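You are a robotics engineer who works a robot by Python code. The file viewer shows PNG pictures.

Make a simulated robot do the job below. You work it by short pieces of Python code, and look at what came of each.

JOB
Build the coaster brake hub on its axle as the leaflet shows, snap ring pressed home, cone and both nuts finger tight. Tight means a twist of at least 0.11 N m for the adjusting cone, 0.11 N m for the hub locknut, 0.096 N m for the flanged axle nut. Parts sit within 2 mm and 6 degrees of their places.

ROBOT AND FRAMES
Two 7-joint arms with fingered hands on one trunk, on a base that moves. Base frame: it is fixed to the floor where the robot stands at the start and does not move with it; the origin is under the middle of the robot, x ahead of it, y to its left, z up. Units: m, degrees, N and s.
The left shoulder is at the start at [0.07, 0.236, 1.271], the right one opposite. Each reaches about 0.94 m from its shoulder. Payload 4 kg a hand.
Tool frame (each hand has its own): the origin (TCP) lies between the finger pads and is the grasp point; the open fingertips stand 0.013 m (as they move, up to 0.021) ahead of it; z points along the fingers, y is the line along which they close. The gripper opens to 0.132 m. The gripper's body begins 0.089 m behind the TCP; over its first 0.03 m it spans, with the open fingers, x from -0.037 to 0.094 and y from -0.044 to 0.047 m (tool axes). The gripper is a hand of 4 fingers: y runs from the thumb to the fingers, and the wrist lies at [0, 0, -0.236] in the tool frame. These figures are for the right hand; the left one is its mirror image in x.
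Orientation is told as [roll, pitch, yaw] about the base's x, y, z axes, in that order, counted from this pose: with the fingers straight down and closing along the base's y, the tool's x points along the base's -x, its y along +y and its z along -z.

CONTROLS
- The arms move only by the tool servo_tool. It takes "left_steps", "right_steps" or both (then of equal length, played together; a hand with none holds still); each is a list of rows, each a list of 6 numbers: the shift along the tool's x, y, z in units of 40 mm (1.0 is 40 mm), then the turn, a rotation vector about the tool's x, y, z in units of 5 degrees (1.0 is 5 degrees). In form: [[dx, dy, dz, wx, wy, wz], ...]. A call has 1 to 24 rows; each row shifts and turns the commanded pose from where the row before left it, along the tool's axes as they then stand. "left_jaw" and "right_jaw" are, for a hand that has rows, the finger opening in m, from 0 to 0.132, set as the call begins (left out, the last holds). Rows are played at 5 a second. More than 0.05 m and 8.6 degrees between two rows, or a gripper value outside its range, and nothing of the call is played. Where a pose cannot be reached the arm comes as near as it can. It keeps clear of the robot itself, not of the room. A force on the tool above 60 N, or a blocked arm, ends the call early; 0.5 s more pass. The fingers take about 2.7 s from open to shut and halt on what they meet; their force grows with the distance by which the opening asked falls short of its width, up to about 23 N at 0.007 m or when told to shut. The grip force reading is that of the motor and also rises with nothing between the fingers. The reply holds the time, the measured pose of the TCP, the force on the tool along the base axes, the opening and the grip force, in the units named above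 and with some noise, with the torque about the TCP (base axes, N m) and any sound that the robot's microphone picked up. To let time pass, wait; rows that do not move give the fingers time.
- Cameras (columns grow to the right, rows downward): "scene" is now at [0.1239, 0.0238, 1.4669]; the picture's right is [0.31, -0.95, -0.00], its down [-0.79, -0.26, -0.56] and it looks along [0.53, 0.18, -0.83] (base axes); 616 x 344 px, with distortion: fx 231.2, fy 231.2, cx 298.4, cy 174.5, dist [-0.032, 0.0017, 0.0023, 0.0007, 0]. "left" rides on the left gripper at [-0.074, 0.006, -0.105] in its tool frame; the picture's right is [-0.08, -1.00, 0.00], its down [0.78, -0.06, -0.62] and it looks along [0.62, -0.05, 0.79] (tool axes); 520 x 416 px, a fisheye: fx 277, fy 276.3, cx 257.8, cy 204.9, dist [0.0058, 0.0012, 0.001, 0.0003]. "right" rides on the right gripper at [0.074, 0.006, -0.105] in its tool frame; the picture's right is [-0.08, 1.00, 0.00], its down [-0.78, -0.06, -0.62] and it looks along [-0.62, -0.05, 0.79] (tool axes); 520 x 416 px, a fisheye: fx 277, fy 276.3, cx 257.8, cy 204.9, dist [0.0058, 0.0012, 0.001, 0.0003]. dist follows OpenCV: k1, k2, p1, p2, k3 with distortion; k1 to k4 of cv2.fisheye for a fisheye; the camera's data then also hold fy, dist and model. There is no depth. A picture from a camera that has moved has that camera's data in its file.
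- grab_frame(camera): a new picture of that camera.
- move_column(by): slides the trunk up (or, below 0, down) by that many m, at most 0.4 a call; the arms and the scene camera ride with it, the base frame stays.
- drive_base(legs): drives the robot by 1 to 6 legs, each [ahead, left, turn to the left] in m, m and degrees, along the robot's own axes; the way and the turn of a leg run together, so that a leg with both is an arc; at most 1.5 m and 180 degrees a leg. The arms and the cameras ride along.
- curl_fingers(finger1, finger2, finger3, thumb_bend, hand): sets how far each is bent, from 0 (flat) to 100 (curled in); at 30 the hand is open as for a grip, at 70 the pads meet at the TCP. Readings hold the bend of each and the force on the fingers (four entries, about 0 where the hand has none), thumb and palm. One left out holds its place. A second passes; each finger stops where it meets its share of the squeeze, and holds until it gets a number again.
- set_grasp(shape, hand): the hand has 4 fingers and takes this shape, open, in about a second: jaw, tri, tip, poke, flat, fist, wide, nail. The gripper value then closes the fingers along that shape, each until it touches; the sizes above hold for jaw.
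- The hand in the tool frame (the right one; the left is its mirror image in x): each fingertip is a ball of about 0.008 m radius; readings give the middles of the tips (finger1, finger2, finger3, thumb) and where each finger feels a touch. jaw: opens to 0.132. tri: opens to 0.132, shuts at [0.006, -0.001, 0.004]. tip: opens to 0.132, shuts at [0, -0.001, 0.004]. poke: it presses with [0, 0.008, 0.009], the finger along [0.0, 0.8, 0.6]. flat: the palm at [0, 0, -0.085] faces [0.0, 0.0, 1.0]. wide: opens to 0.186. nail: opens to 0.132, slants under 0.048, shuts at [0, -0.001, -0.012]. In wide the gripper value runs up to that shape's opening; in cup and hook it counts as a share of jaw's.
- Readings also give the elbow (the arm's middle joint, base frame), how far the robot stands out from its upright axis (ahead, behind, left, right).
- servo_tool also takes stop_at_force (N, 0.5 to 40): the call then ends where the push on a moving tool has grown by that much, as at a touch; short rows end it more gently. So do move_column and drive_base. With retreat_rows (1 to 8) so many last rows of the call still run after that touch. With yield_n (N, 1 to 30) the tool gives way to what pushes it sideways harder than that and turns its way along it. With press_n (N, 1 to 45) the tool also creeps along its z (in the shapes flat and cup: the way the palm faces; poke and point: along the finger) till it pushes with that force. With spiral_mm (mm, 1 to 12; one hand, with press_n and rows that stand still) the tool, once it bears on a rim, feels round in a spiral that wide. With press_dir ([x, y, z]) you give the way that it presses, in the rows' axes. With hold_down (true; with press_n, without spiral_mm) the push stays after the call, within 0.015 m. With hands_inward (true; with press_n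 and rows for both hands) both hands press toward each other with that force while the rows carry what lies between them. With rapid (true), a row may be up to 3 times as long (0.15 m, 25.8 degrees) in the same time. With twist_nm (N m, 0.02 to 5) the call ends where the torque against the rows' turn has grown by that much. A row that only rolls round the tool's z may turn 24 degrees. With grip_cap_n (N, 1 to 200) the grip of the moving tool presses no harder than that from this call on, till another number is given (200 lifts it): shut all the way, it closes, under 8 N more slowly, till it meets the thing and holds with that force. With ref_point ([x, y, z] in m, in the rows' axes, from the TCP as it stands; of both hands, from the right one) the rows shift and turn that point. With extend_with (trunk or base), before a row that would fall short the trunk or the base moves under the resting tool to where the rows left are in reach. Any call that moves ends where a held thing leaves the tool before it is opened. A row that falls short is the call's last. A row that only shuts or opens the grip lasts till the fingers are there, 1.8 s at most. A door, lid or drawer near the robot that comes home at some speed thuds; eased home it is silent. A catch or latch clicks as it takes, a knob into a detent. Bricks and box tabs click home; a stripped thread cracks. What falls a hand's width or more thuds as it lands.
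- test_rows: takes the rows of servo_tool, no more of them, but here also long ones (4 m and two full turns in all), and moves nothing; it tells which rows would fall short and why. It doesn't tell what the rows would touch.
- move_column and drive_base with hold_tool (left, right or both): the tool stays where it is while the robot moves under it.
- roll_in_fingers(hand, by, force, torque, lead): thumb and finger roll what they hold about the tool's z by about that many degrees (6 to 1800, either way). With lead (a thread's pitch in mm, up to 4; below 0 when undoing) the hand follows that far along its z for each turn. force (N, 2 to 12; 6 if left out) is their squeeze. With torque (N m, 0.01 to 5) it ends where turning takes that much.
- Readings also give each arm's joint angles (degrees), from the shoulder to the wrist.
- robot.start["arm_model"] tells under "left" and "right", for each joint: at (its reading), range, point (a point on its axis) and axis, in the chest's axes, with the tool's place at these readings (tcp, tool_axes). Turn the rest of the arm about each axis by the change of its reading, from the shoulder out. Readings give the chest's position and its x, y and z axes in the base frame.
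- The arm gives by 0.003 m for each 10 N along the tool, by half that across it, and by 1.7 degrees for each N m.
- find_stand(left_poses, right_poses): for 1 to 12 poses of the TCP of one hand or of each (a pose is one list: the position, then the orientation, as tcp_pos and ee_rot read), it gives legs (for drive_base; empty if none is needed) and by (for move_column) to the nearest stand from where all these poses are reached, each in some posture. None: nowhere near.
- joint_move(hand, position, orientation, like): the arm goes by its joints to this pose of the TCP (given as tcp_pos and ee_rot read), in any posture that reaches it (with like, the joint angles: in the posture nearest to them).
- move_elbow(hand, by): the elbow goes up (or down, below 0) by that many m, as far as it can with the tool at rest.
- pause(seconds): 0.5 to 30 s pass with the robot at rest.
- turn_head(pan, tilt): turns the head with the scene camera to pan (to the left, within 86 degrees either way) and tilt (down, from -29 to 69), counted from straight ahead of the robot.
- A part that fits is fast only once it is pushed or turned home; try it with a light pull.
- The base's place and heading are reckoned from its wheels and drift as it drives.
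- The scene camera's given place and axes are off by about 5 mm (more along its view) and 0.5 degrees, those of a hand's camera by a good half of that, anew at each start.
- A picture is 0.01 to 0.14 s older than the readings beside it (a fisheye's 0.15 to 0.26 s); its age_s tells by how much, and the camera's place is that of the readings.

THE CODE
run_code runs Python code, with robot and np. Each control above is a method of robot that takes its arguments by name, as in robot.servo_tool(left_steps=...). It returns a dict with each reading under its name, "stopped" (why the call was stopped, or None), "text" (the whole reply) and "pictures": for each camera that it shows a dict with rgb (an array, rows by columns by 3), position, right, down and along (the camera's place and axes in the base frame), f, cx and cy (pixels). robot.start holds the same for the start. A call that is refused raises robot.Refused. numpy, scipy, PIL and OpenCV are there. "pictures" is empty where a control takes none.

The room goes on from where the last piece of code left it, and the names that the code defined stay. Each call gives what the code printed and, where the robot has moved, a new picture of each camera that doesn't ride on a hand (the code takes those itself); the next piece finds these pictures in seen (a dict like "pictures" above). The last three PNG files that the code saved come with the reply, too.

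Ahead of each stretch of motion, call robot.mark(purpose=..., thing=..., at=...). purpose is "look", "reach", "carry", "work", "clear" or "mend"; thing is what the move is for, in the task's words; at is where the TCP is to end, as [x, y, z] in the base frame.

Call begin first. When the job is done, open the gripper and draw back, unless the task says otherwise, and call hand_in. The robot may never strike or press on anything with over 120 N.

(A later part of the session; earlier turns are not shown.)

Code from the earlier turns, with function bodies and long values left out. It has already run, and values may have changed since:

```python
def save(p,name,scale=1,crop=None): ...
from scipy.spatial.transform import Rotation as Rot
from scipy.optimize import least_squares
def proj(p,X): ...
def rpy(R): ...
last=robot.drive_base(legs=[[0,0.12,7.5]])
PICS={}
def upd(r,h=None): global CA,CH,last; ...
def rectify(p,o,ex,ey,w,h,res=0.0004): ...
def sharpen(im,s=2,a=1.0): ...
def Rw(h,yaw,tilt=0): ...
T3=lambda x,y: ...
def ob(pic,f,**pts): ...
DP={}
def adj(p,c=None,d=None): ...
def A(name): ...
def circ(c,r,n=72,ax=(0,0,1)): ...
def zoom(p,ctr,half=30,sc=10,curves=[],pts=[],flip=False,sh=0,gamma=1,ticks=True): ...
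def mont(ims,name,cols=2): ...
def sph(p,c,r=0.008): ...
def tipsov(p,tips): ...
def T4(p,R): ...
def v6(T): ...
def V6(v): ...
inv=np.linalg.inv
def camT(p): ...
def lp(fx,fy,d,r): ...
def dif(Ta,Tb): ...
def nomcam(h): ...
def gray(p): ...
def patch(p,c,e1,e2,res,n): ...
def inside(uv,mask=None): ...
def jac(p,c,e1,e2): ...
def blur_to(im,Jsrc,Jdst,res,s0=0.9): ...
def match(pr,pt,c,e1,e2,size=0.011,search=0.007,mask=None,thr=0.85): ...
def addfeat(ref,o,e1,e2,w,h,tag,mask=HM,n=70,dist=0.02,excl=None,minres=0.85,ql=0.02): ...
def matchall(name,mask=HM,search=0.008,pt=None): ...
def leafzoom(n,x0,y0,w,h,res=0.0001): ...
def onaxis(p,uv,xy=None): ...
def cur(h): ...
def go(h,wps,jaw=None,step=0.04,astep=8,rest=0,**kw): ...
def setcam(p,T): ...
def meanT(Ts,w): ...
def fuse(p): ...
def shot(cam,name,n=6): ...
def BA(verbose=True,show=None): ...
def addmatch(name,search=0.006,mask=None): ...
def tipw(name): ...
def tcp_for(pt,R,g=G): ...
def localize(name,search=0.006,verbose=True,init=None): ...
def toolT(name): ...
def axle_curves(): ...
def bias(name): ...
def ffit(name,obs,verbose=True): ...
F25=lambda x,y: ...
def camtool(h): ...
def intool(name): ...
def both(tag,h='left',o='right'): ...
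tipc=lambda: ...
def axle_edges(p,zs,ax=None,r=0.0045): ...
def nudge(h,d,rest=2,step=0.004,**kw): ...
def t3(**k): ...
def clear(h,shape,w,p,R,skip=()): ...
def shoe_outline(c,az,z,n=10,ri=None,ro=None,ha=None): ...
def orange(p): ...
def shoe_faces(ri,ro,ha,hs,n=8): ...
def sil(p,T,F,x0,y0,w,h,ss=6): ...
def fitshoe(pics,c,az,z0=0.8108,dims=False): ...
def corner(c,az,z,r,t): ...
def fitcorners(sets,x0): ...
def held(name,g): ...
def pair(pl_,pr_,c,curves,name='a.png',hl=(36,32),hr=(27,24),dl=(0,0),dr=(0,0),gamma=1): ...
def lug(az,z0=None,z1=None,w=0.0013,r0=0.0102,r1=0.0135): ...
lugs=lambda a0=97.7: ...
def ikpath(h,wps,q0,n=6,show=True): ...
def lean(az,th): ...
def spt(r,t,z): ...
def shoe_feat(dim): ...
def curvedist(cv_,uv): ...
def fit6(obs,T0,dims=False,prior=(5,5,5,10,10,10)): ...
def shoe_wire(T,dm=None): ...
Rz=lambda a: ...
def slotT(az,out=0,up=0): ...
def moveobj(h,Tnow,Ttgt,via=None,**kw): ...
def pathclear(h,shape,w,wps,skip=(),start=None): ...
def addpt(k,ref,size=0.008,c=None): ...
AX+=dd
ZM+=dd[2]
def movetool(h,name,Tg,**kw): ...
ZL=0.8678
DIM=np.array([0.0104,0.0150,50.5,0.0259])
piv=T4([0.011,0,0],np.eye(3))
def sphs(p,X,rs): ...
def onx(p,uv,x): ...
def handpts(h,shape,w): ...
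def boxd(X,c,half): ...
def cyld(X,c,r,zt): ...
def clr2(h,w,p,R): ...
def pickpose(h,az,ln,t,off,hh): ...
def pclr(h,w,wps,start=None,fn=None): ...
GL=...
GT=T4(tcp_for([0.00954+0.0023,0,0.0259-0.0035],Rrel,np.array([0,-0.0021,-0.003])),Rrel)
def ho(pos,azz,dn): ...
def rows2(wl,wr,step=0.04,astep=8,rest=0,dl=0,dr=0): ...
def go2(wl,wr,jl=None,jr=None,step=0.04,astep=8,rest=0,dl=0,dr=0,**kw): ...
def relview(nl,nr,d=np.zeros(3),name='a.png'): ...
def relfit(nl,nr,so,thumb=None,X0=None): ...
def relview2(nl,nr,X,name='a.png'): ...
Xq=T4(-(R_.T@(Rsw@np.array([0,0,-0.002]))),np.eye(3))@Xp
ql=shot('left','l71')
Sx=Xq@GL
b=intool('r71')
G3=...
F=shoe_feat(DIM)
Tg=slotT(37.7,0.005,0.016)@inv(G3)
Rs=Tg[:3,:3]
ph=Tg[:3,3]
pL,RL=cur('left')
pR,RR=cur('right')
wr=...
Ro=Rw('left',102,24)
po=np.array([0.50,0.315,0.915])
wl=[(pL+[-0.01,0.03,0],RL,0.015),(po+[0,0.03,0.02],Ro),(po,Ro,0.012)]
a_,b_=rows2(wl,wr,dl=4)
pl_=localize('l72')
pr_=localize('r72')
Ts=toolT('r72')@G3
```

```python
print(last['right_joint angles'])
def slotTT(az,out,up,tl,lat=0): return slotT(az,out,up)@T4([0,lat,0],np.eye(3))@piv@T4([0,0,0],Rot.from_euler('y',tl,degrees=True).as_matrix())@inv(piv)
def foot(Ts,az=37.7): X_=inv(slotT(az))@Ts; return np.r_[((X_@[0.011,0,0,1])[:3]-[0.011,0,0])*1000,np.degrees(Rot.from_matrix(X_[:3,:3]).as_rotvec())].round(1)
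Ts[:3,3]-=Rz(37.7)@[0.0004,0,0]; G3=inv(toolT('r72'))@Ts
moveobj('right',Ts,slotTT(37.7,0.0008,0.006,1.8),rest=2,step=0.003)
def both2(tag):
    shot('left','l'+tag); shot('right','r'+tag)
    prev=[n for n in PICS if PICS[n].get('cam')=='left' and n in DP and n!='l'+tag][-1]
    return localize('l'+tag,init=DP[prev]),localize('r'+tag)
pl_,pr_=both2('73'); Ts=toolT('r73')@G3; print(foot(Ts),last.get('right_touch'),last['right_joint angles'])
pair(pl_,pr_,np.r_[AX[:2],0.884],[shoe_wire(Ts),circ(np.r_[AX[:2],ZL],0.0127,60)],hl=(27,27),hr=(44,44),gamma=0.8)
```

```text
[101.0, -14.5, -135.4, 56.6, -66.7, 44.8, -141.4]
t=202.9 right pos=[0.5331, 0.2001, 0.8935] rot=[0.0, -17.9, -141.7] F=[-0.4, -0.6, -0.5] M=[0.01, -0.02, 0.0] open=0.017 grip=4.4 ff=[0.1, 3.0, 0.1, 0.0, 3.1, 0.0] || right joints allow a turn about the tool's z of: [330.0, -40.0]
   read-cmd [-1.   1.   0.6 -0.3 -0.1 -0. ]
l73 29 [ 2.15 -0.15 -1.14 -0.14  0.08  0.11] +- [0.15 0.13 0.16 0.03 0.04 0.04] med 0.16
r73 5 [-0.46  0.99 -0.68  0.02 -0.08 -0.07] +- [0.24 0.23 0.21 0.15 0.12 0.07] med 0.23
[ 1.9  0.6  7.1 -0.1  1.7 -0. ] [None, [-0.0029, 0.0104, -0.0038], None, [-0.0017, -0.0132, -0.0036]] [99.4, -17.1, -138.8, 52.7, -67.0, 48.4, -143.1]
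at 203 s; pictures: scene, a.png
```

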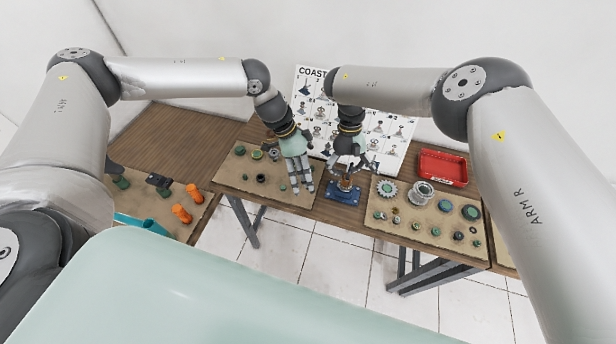

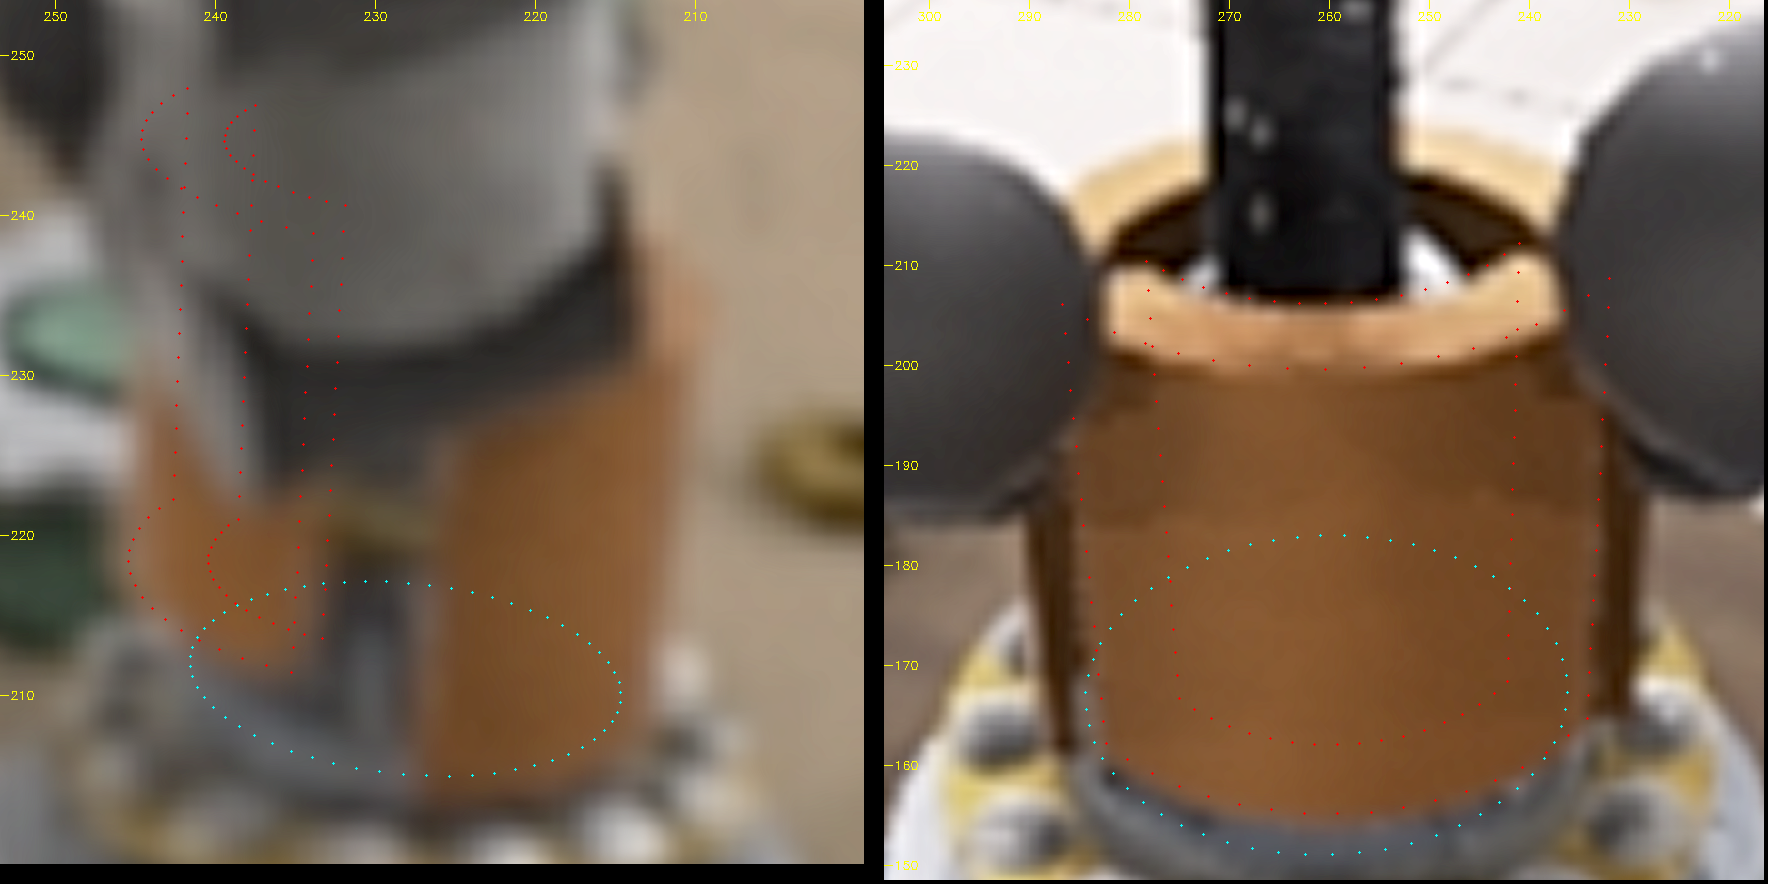

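```python
nudge('right',Rz(37.7)@np.array([-0.002,-0.0004,0])+[0,0,-0.0022],rest=2,step=0.0015)
pl_,pr_=both2('74'); Ts=toolT('r74')@G3; print(foot(Ts),last.get('right_touch'))
pair(pl_,pr_,np.r_[AX[:2],0.884],[shoe_wire(Ts),circ(np.r_[AX[:2],ZL],0.0127,60)],hl=(27,27),hr=(44,44),gamma=0.8)
```

```text
t=203.7 right pos=[0.5319, 0.1977, 0.8899] rot=[0.0, -17.9, -141.7] F=[-0.5, 0.3, 0.4] M=[0.01, -0.01, 0.01] open=0.017 grip=4.2 ff=[0.0, 2.9, 0.0, 0.0, 3.1, 0.1] || right joints allow a turn about the tool's z of: [330.0, -40.0]
   read-cmd [-0.9  0.1 -0.8 -0.3 -0.1 -0. ]
l74 29 [ 2.23 -0.47 -1.1  -0.12  0.1   0.12] +- [0.15 0.13 0.16 0.03 0.04 0.04] med 0.18
r74 5 [-0.53  0.1  -0.99 -0.04 -0.1  -0.05] +- [0.24 0.23 0.2  0.15 0.12 0.07] med 0.26
[-0.7 -0.5  4.1 -0.2  1.8 -0. ] [None, [-0.0036, 0.0103, -0.0047], None, [-0.0016, -0.0144, -0.0039]]
at 204 s; pictures: scene, a.png
```

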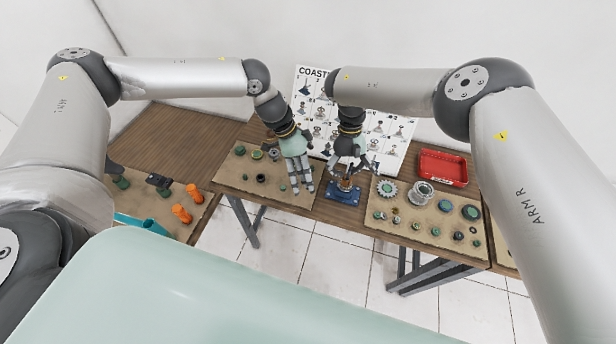

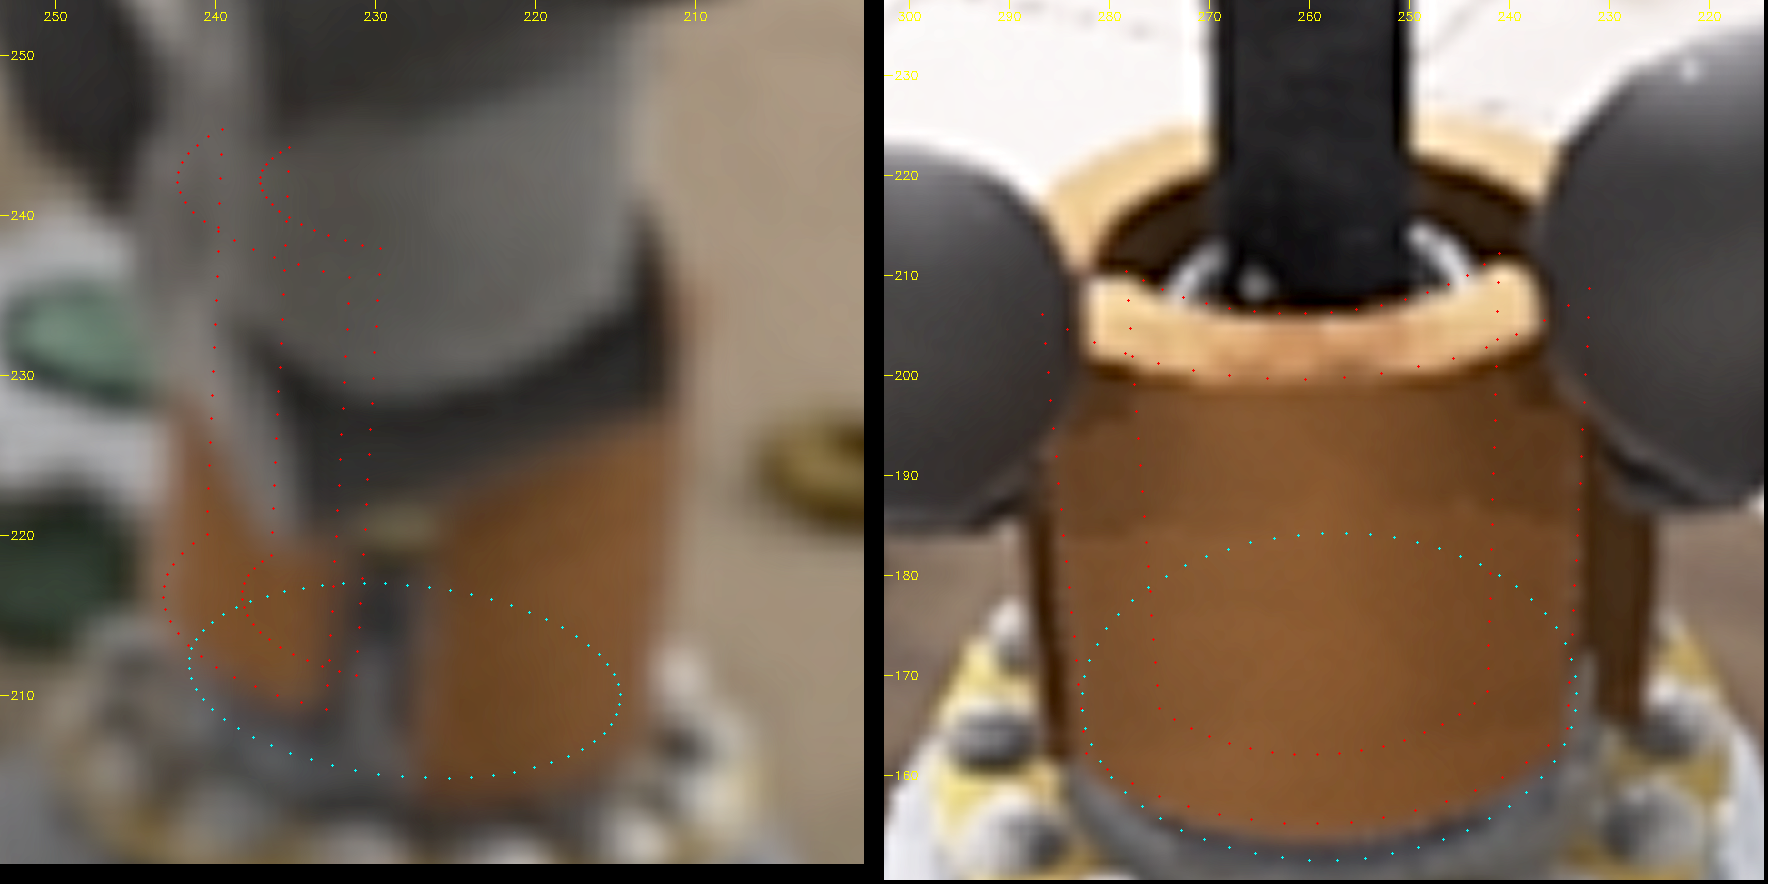

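```python
nudge('right',Rz(37.7)@np.array([0.0005,0.0003,0])+[0,0,-0.0026],rest=2,step=0.001)
pl_,pr_=both2('75'); Ts=toolT('r75')@G3; print(foot(Ts),last.get('right_touch'),last.get('right_mean force'))
pair(pl_,pr_,np.r_[AX[:2],0.884],[shoe_wire(Ts),circ(np.r_[AX[:2],ZL+DIM[3]],0.015,60)],hl=(27,27),hr=(44,44),gamma=0.8)
```

```text
t=204.8 right pos=[0.5328, 0.1978, 0.8882] rot=[0.0, -17.9, -141.7] F=[-0.3, 0.4, -0.2] M=[-0.01, 0.0, 0.03] open=0.017 grip=3.5 ff=[0.0, 3.0, 0.0, 0.0, 3.2, 0.0] || right joints allow a turn about the tool's z of: [330.0, -40.0]
   read-cmd [-0.2 -0.3  0.1 -0.3 -0.1 -0. ]
l75 29 [ 2.15 -0.35 -1.07 -0.12  0.09  0.13] +- [0.15 0.13 0.15 0.03 0.04 0.04] med 0.18
r75 5 [-0.37  0.38 -1.    0.03 -0.07 -0.1 ] +- [0.24 0.22 0.21 0.15 0.12 0.07] med 0.25
[-0.  -0.6  1.9 -0.1  1.8 -0.1] [None, [-0.0026, 0.01, -0.0037], None, [-0.002, -0.0141, -0.0037]] [0.15, 0.1, -0.39]
at 205 s; pictures: scene, a.png
```

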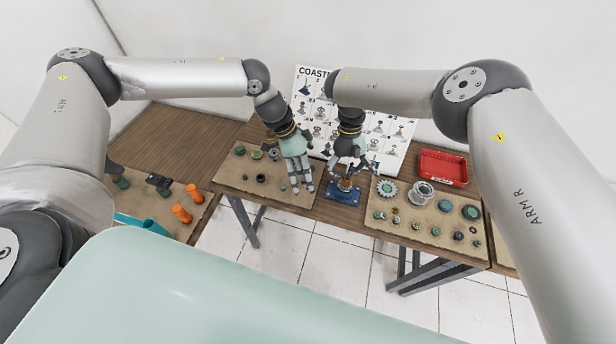

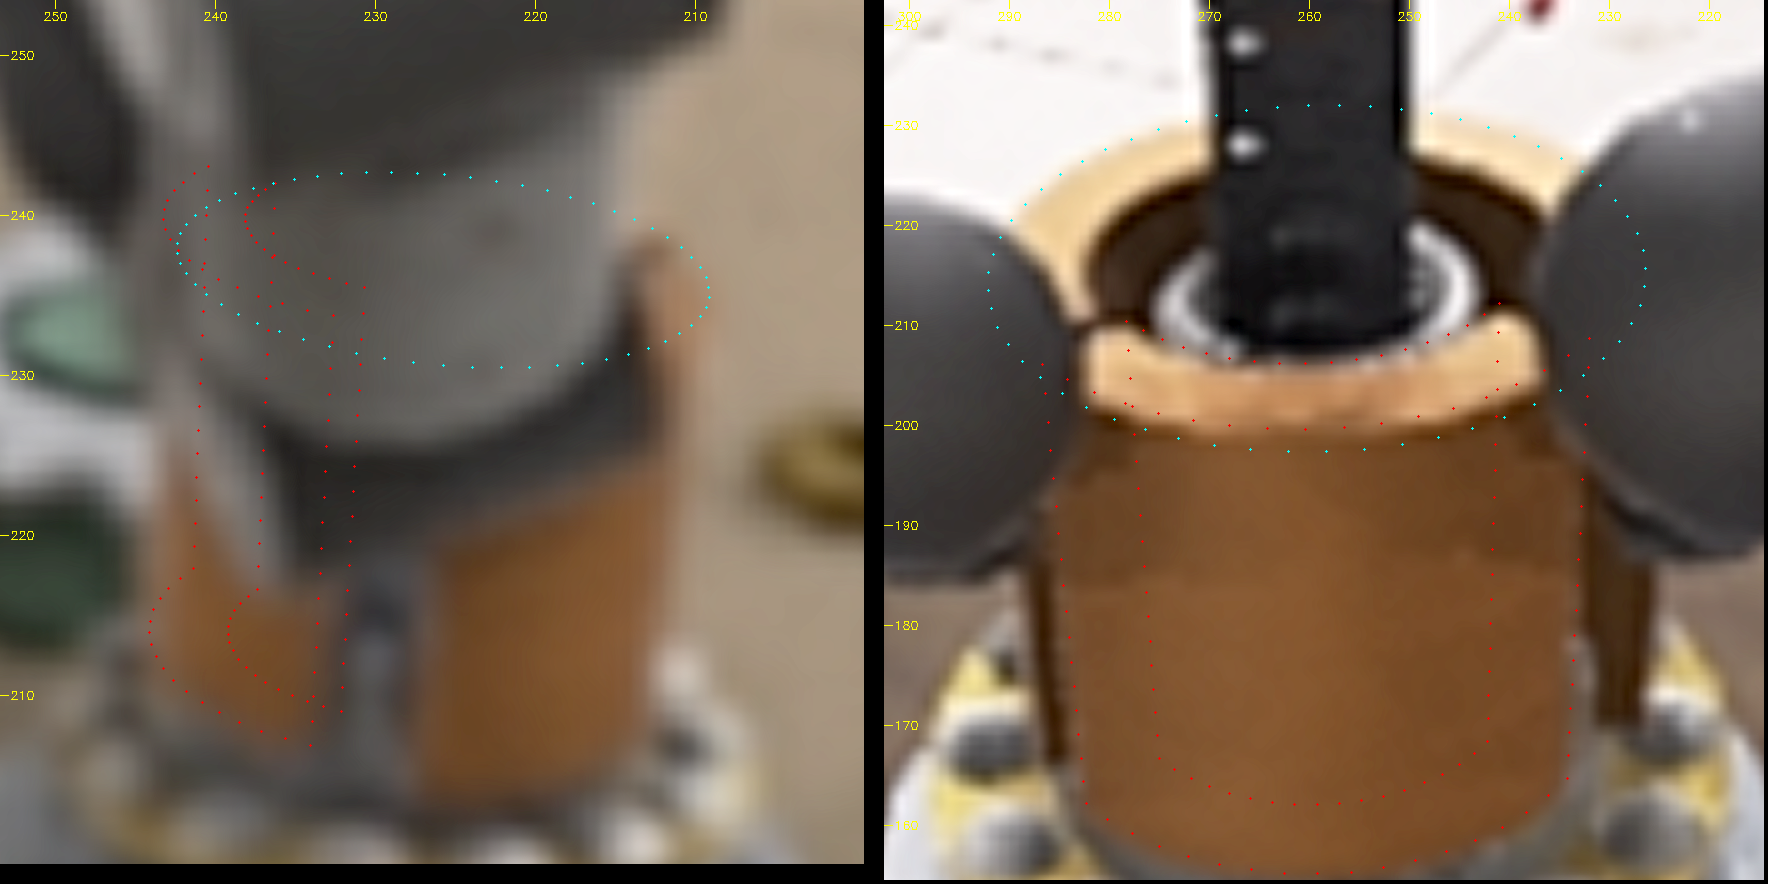

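```python
nudge('right',Rz(37.7)@np.array([-0.0002,0.0003,0])+[0,0,-0.001],rest=2,step=0.0006)
pl_,pr_=both2('76'); Ts=toolT('r76')@G3; print(foot(Ts),last.get('right_touch'),last.get('right_mean force'))
pair(pl_,pr_,np.r_[AX[:2],0.881],[shoe_wire(Ts),circ(np.r_[AX[:2],ZL+DIM[3]],0.015,60)],hl=(27,27),hr=(44,44),gamma=0.8)
```

```text
t=205.7 right pos=[0.5342, 0.1975, 0.8859] rot=[0.0, -17.9, -141.7] F=[-0.5, -0.2, -0.1] M=[0.0, 0.01, 0.0] open=0.017 grip=4.0 ff=[0.0, 3.1, 0.0, 0.0, 3.1, 0.1] || right joints allow a turn about the tool's z of: [330.0, -40.0]
   read-cmd [ 1.5 -0.8 -1.2 -0.3 -0.1 -0. ]
l76 29 [ 2.16 -0.36 -1.09 -0.12  0.1   0.18] +- [0.15 0.13 0.15 0.03 0.04 0.04] med 0.18
r76 5 [-0.49  0.   -0.81 -0.03 -0.12 -0.06] +- [0.23 0.21 0.2  0.15 0.12 0.07] med 0.22
[-0.1 -0.8  0.6 -0.2  1.7 -0. ] [None, [-0.0026, 0.0101, -0.0044], None, [-0.0016, -0.014, -0.0039]] [0.72, -0.09, 0.1]
at 206 s; pictures: scene, a.png
```

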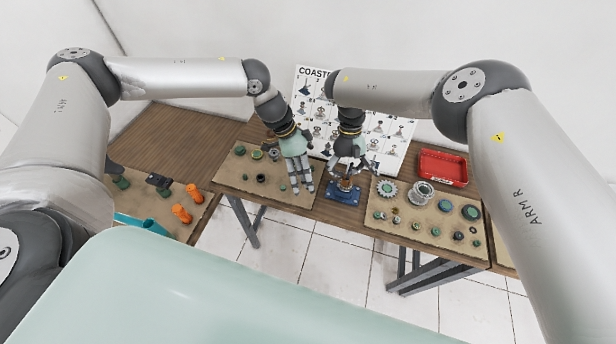

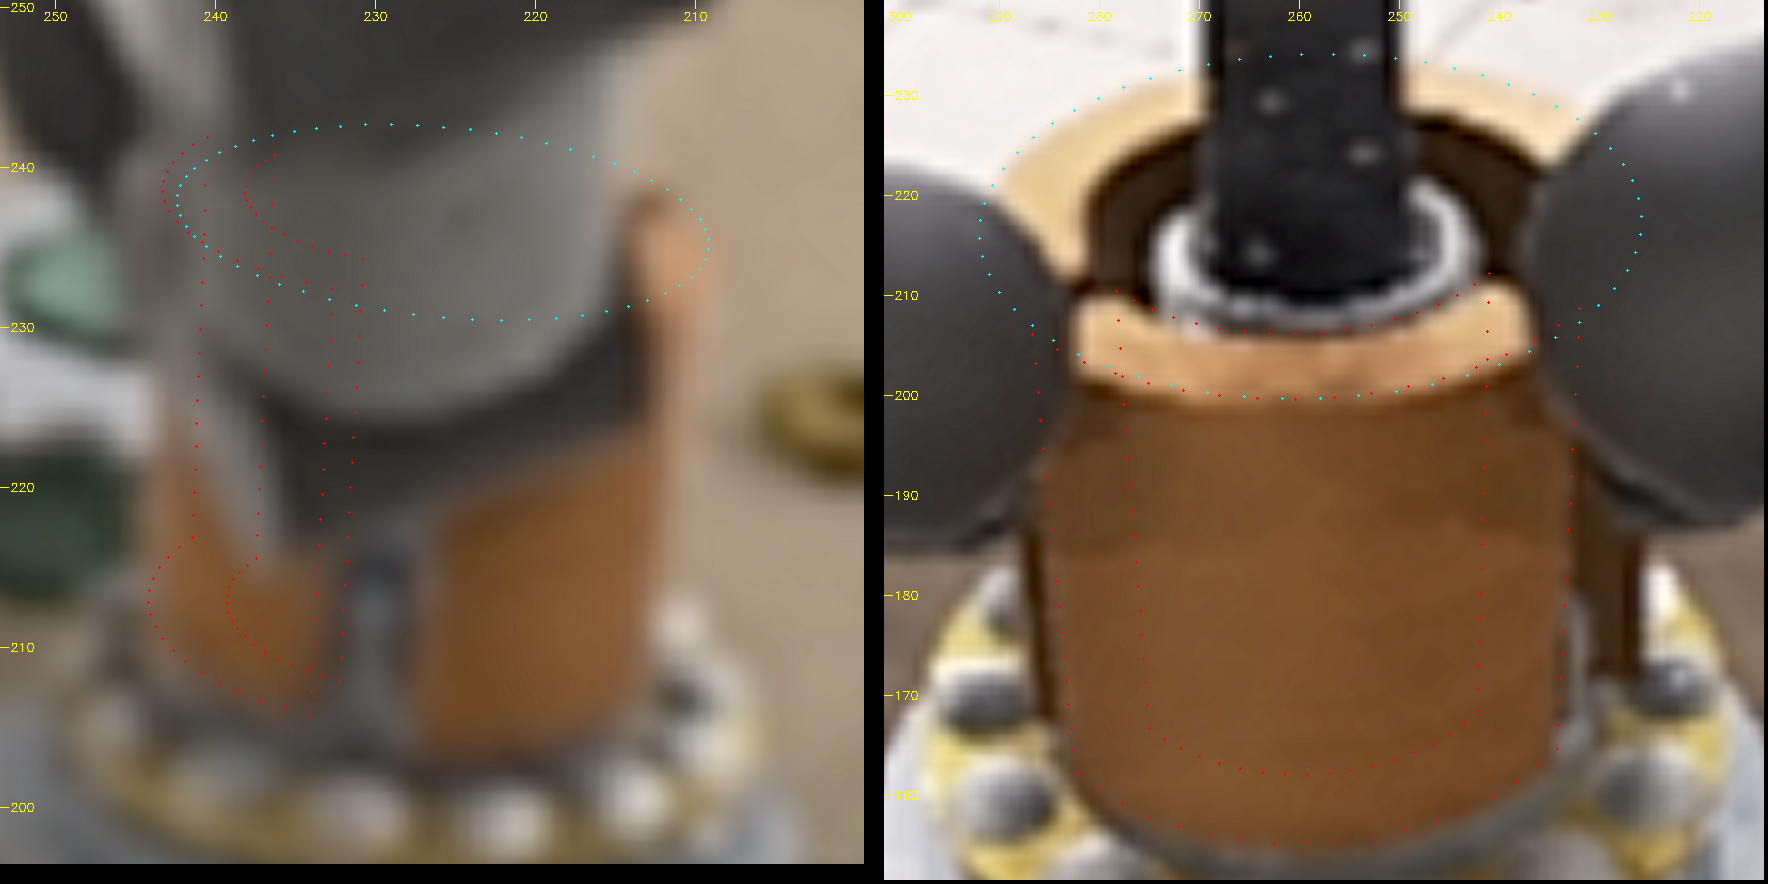

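```python
p0,R_=cur('right')
robot.mark(purpose='clear',thing='last brake shoe',at=list(map(float,p0+[0.01,0.008,0.03])))
go('right',[],jaw=0.036,rest=4)
pl_,pr_=both2('77')
cv=[shoe_wire(slotT(37.7)),shoe_wire(slotT(157.7)),shoe_wire(slotT(277.7))]
pair(pl_,pr_,np.r_[AX[:2],0.884],cv,hl=(27,27),hr=(44,44),gamma=0.8)
```

```text
t=207.9 right pos=[0.5341, 0.1982, 0.8859] rot=[0.0, -17.9, -141.7] F=[-0.1, -0.3, 0.3] M=[-0.01, -0.02, -0.01] open=0.0358 grip=0.1 ff=[0.1, 0.1, 0.0, 0.0, 0.0, 0.0] || right joints allow a turn about the tool's z of: [330.0, -40.0]
   read-cmd [ 1.4 -0.1 -1.2 -0.3 -0.1 -0. ]
l77 29 [ 2.14 -0.36 -1.06 -0.12  0.09  0.1 ] +- [0.15 0.13 0.16 0.03 0.04 0.04] med 0.18
r77 5 [-0.28 -0.14 -1.33 -0.06 -0.08 -0.07] +- [0.22 0.21 0.19 0.15 0.12 0.07] med 0.22
at 208 s; pictures: scene, a.png
```

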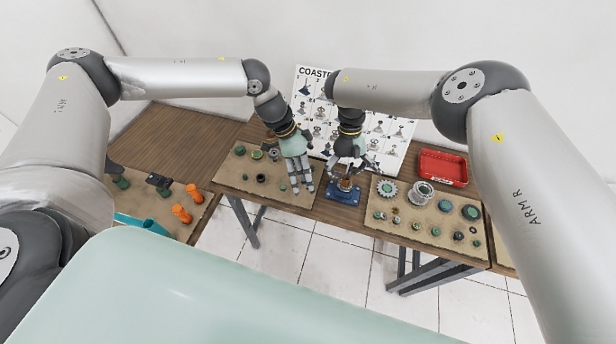

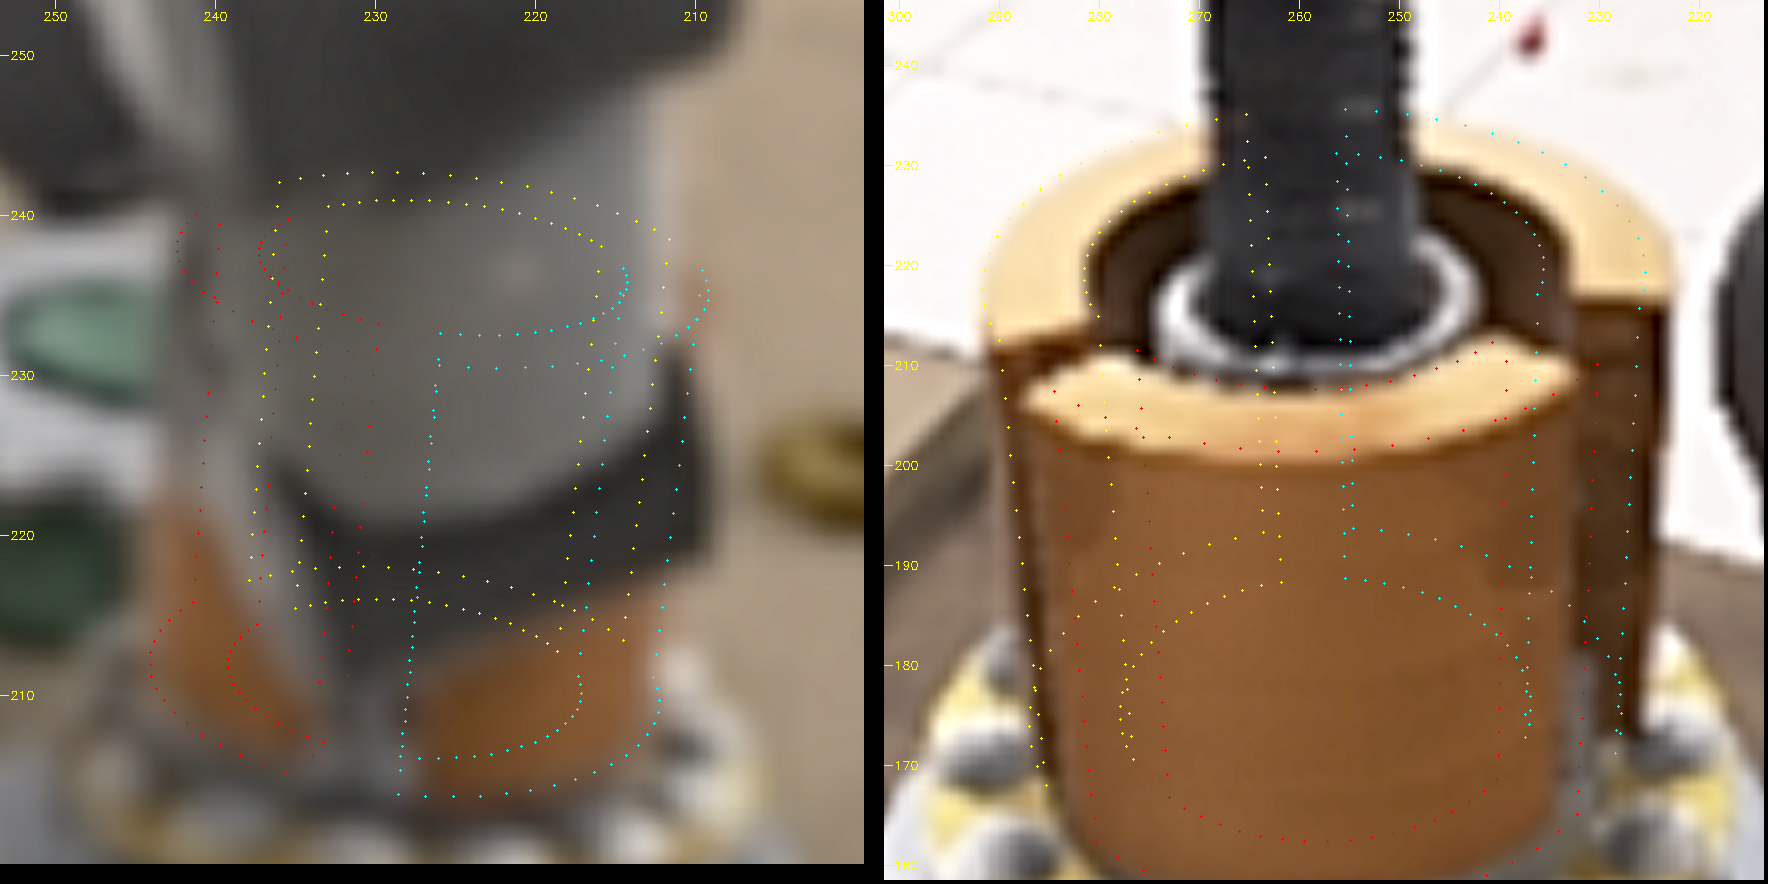

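```python
pR,RR=cur('right'); o_=Rz(37.7)@np.array([1.,0,0])
Robs=Rw('right',90,24); pobs=np.array([0.534,0.074,0.927])
wr=[(pR+o_*0.006+[0,0,0.008],RR,0.005),(pR+o_*0.022+[0,0,0.04],RR,0.02),(np.array([0.565,0.17,1.0]),Rw('right',190,12),0.035),(np.array([0.545,0.095,0.975]),Rw('right',115,20)),(pobs,Robs,0.02)]
CL=np.array([0.4451,0.4653,0.8255]); Rc=Rw('left',95,0); GP=np.array([0,-0.001,0.004])
pc_=tcp_for(CL+[0,0,0.022],Rc,GP)
wl=[(np.array([0.47,0.39,0.905]),Rw('left',98,10),0.02),(pc_+[0,-0.005,0.025],Rc,0.02),(pc_,Rc,0.01)]
print(pathclear('right','nail',0.05,wr),pathclear('left','tip',0.06,wl)); ikpath('right',[(pR,RR)]+[w[:2] for w in wr],last['right_joint angles'])
robot.mark(purpose='reach',thing='clutch cone',at=list(map(float,pc_-[0,0,0.026])))
go2(wl,wr,jl=0.042,jr=0.10,astep=8.4,rest=2,dl=2)
shot('left','l78'); shot('right','r78'); pl_=localize('l78'); pr_=localize('r78')
save(pl_['rgb'][::-1,::-1],'b.png',2)
mont([zoom(pl_,proj(pl_,CL-[0,0,0.008]),(44,44),10,[circ(CL,0.0135,40)],flip=True,sh=.7,gamma=.6),zoom(pr_,proj(pr_,np.r_[AX[:2],0.884]),(27,27),16,cv,flip=True,sh=.7,gamma=.8)],'a.png')
```

```text
[(0.012, 'stack'), (0.019, 'stack'), (0.023, 'axle'), (0.042, 'axle'), (0.088, 'axle')] [(0.05, 'driver'), (0.026, 'driver'), (0.021, 'driver')]
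   [0.537 0.202 0.895] [  97.  -19. -138.   46.  -72.   49. -149.] 0.2 4 [0.4  0.07 1.29]
   [0.55  0.212 0.927] [ 100.  -22. -145.   43.  -70.   59. -149.] 0.5 1 [0.39 0.09 1.31]
   [0.565 0.17  1.   ] [ 113.   -4. -131.   65.  -67.   48. -124.] 0.5 1 [ 0.41 -0.01  1.39]
   [0.545 0.095 0.975] [ 107.   30. -119.   92.  -56.   30.  -49.] 0.5 1 [ 0.42 -0.21  1.36]
   [0.534 0.074 0.927] [  97.   43. -112.  102.  -51.   14.  -28.] 0.5 1 [ 0.4  -0.28  1.3 ]
t=213.4 left pos=[0.4457, 0.4639, 0.8525] rot=[0.4, 0.0, 102.8] F=[-0.3, -0.2, -0.4] M=[0.01, 0.02, 0.01] open=0.0419 grip=0.1 ff=[0.0, 0.0, 0.0, 0.0, 0.1, 0.0] || left joints allow a turn about the tool's z of: [150.0, -200.0] | right joints allow a turn about the tool's z of: [210.0, -150.0]
t=213.4 right pos=[0.5332, 0.074, 0.9261] rot=[-0.1, -24.2, 97.8] F=[0.2, 0.5, -0.1] M=[0.0, -0.01, -0.01] open=0.0988 grip=0.1 ff=[0.0, 0.1, 0.0, 0.0, 0.1, 0.1] || left joints allow a turn about the tool's z of: [150.0, -200.0] | right joints allow a turn about the tool's z of: [210.0, -150.0]
   read-cmd left [ 1.6 -1.2  1.  -0.1  0.4  0.1]
   read-cmd right [-0.8  0.  -0.9  0.2 -0.1  0.1]
l78 11 [ 0.87 -1.    0.82 -0.03  0.23  0.05] +- [0.44 0.29 0.34 0.08 0.07 0.11] med 0.14
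r78 23 [-0.51  0.04 -0.99  0.03 -0.07  0.16] +- [0.14 0.13 0.17 0.04 0.04 0.04] med 0.04
at 213 s; pictures: scene, b.png, a.png
```

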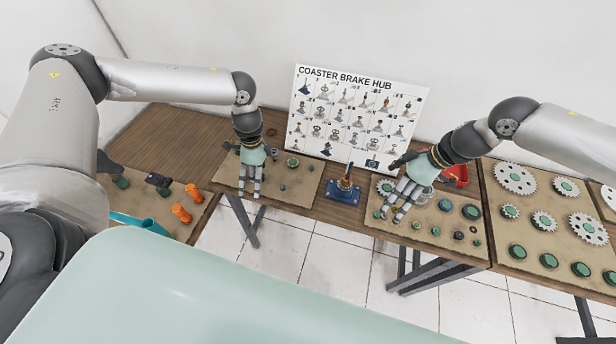

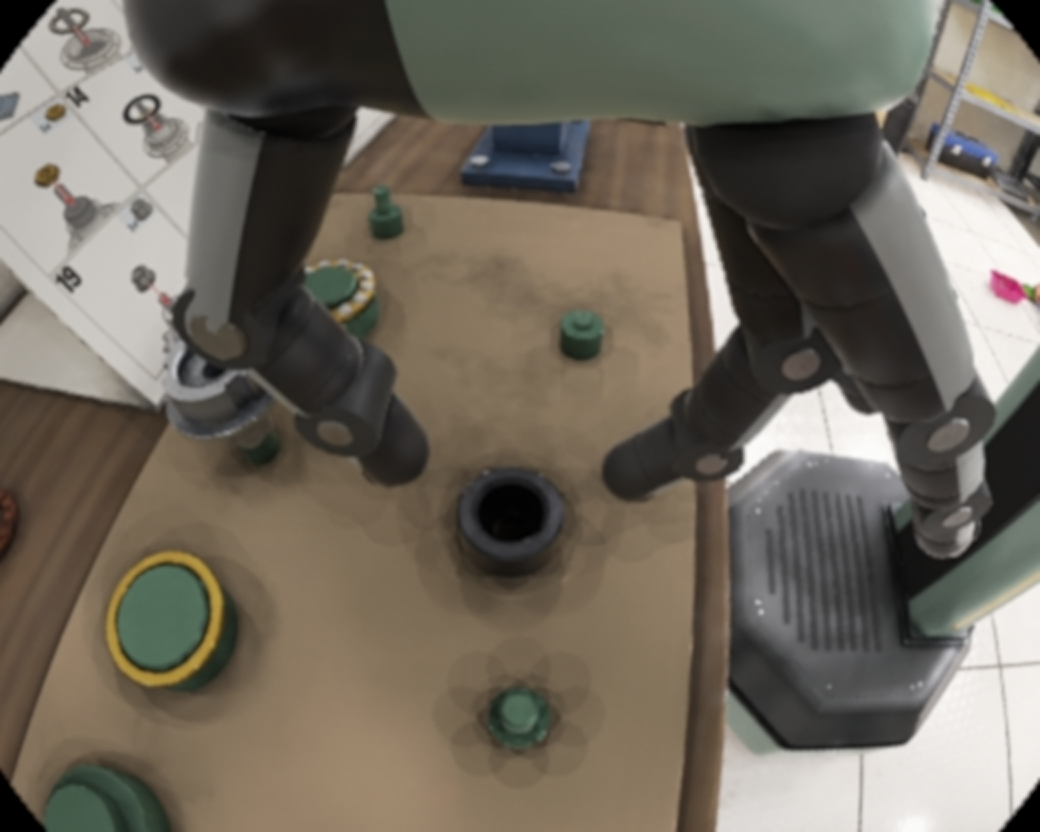

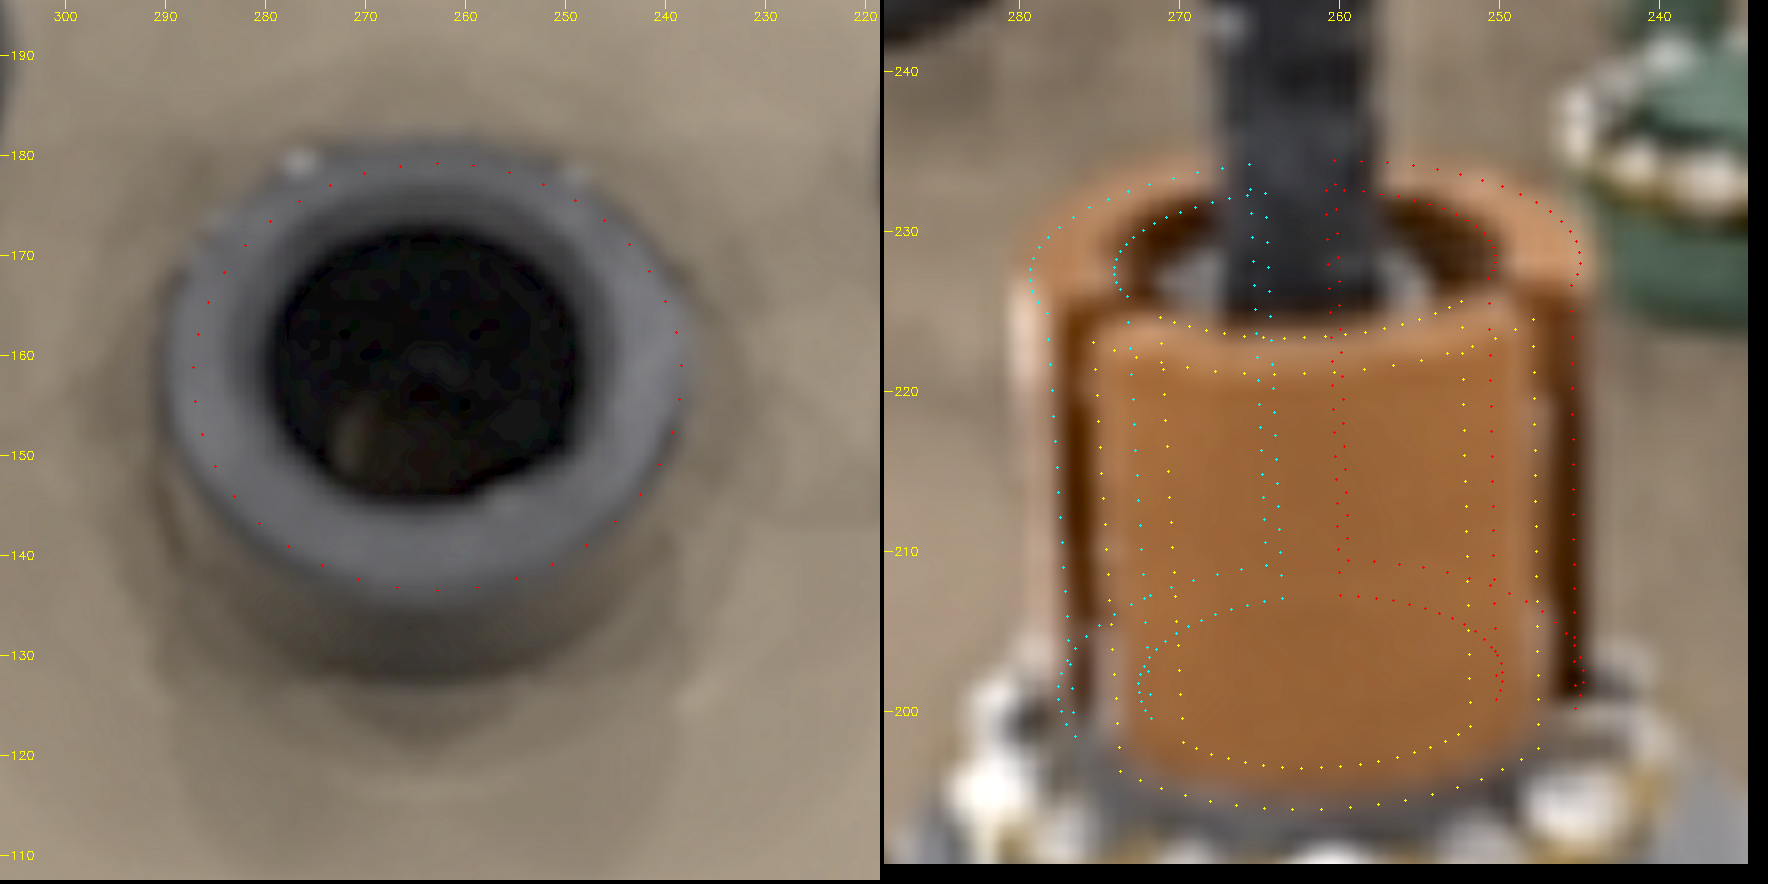

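```python
def cfit(obs,c0,r0,fixz=False,fixr=False):
    def f(x):
        cv_=circ(np.array(c0)+x[:3]*1e-3,r0+x[3]*1e-3,360)
        return np.r_[[curvedist(proj(p,cv_),np.array(u,float)) for p,us in obs for u in us],x[2]*(30 if fixz else .05),x[3]*(30 if fixr else .05)]
    s=least_squares(f,np.zeros(4),diff_step=None); print('cfit',s.x.round(2),'rms',s.fun[:-2].std().round(2),'sd',(np.sqrt(np.diag(inv(s.jac.T@s.jac)))*.4).round(2)); return np.array(c0)+s.x[:3]*1e-3,r0+s.x[3]*1e-3
c_,r_=cfit([(pl_,[(290.3,159),(237.3,160),(263,182),(264,135.5),(283,175),(245,176.5),(281,142),(245,143)])],CL,0.0138,fixz=True); print(c_,r_)
ims=[]
for n in ['r59','r64','l72','l60']:
    try:
        p=A(n); u=proj(p,c_-[0,0,0.008])
        if 20<u[0]<500 and 20<u[1]<400: ims.append(zoom(p,u,16,27,[circ(c_,r_,40),circ(np.r_[c_[:2],ZM],0.0095,30)],flip=True,sh=.7,gamma=.6)); print(n)
    except Exception as e: print(n,e)
mont(ims,'a.png')
```

```text
cfit [ 0.75 -0.78  0.    0.96] rms 0.33 sd [0.12 0.12 0.01 0.09]
[0.4459 0.4645 0.8255] 0.014761478397297332
r59
r64
at 213 s; pictures: a.png
```

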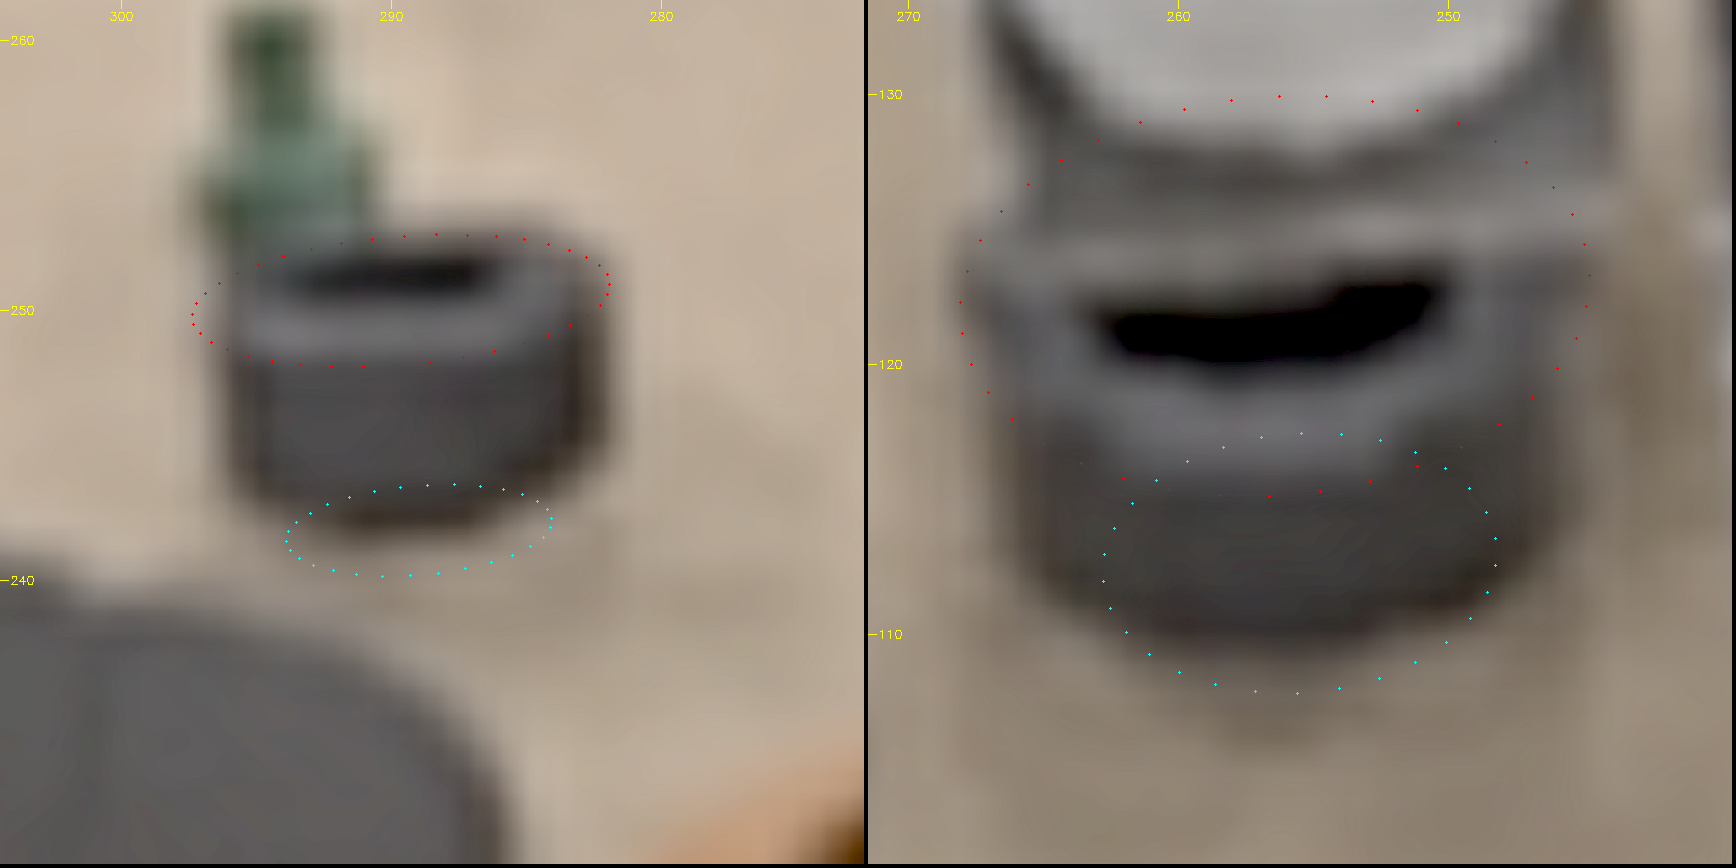

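```python
CL=c_.copy(); Tg=T4(tcp_for(np.r_[CL[:2],0.8212],Rc,GP),Rc)
movetool('left','l78',Tg,via=[(0,0,0.008)],rest=2)
q=shot('left','l79'); pl_=localize('l79'); print(dif(toolT('l79'),Tg).round(1),last['left_fingertips'])
mont([zoom(pl_,(263,190),(66,44),10,[circ(CL,r_,40),tipsov(pl_,[held('l79',t) for t in q['tips'][[1,3]]])],flip=True,sh=.7,gamma=.6)],'a.png',1)
```

```text
t=214.7 left pos=[0.4455, 0.4647, 0.824] rot=[0.1, 0.0, 102.8] F=[0.0, 0.2, 0.3] M=[0.04, 0.02, 0.03] open=0.0419 grip=0.1 ff=[0.1, 0.0, 0.1, 0.0, 0.0, 0.0] || left joints allow a turn about the tool's z of: [150.0, -210.0]
   read-cmd [ 2.1 -1.1  0.1 -0.1  0.5  0.2]
l79 5 [ 1.93 -1.34 -0.    0.03  0.02  0.18] +- [0.53 0.34 0.44 0.1  0.1  0.13] med 0.08
[ 1.2 -0.3 -1.2  0.1 -0.2  0.2] [[-0.0228, 0.103, -0.0117], [0.0004, 0.0288, 0.0044], [0.0224, 0.1022, -0.012], [0.0004, -0.031, 0.0032]]
at 215 s; pictures: scene, a.png
```

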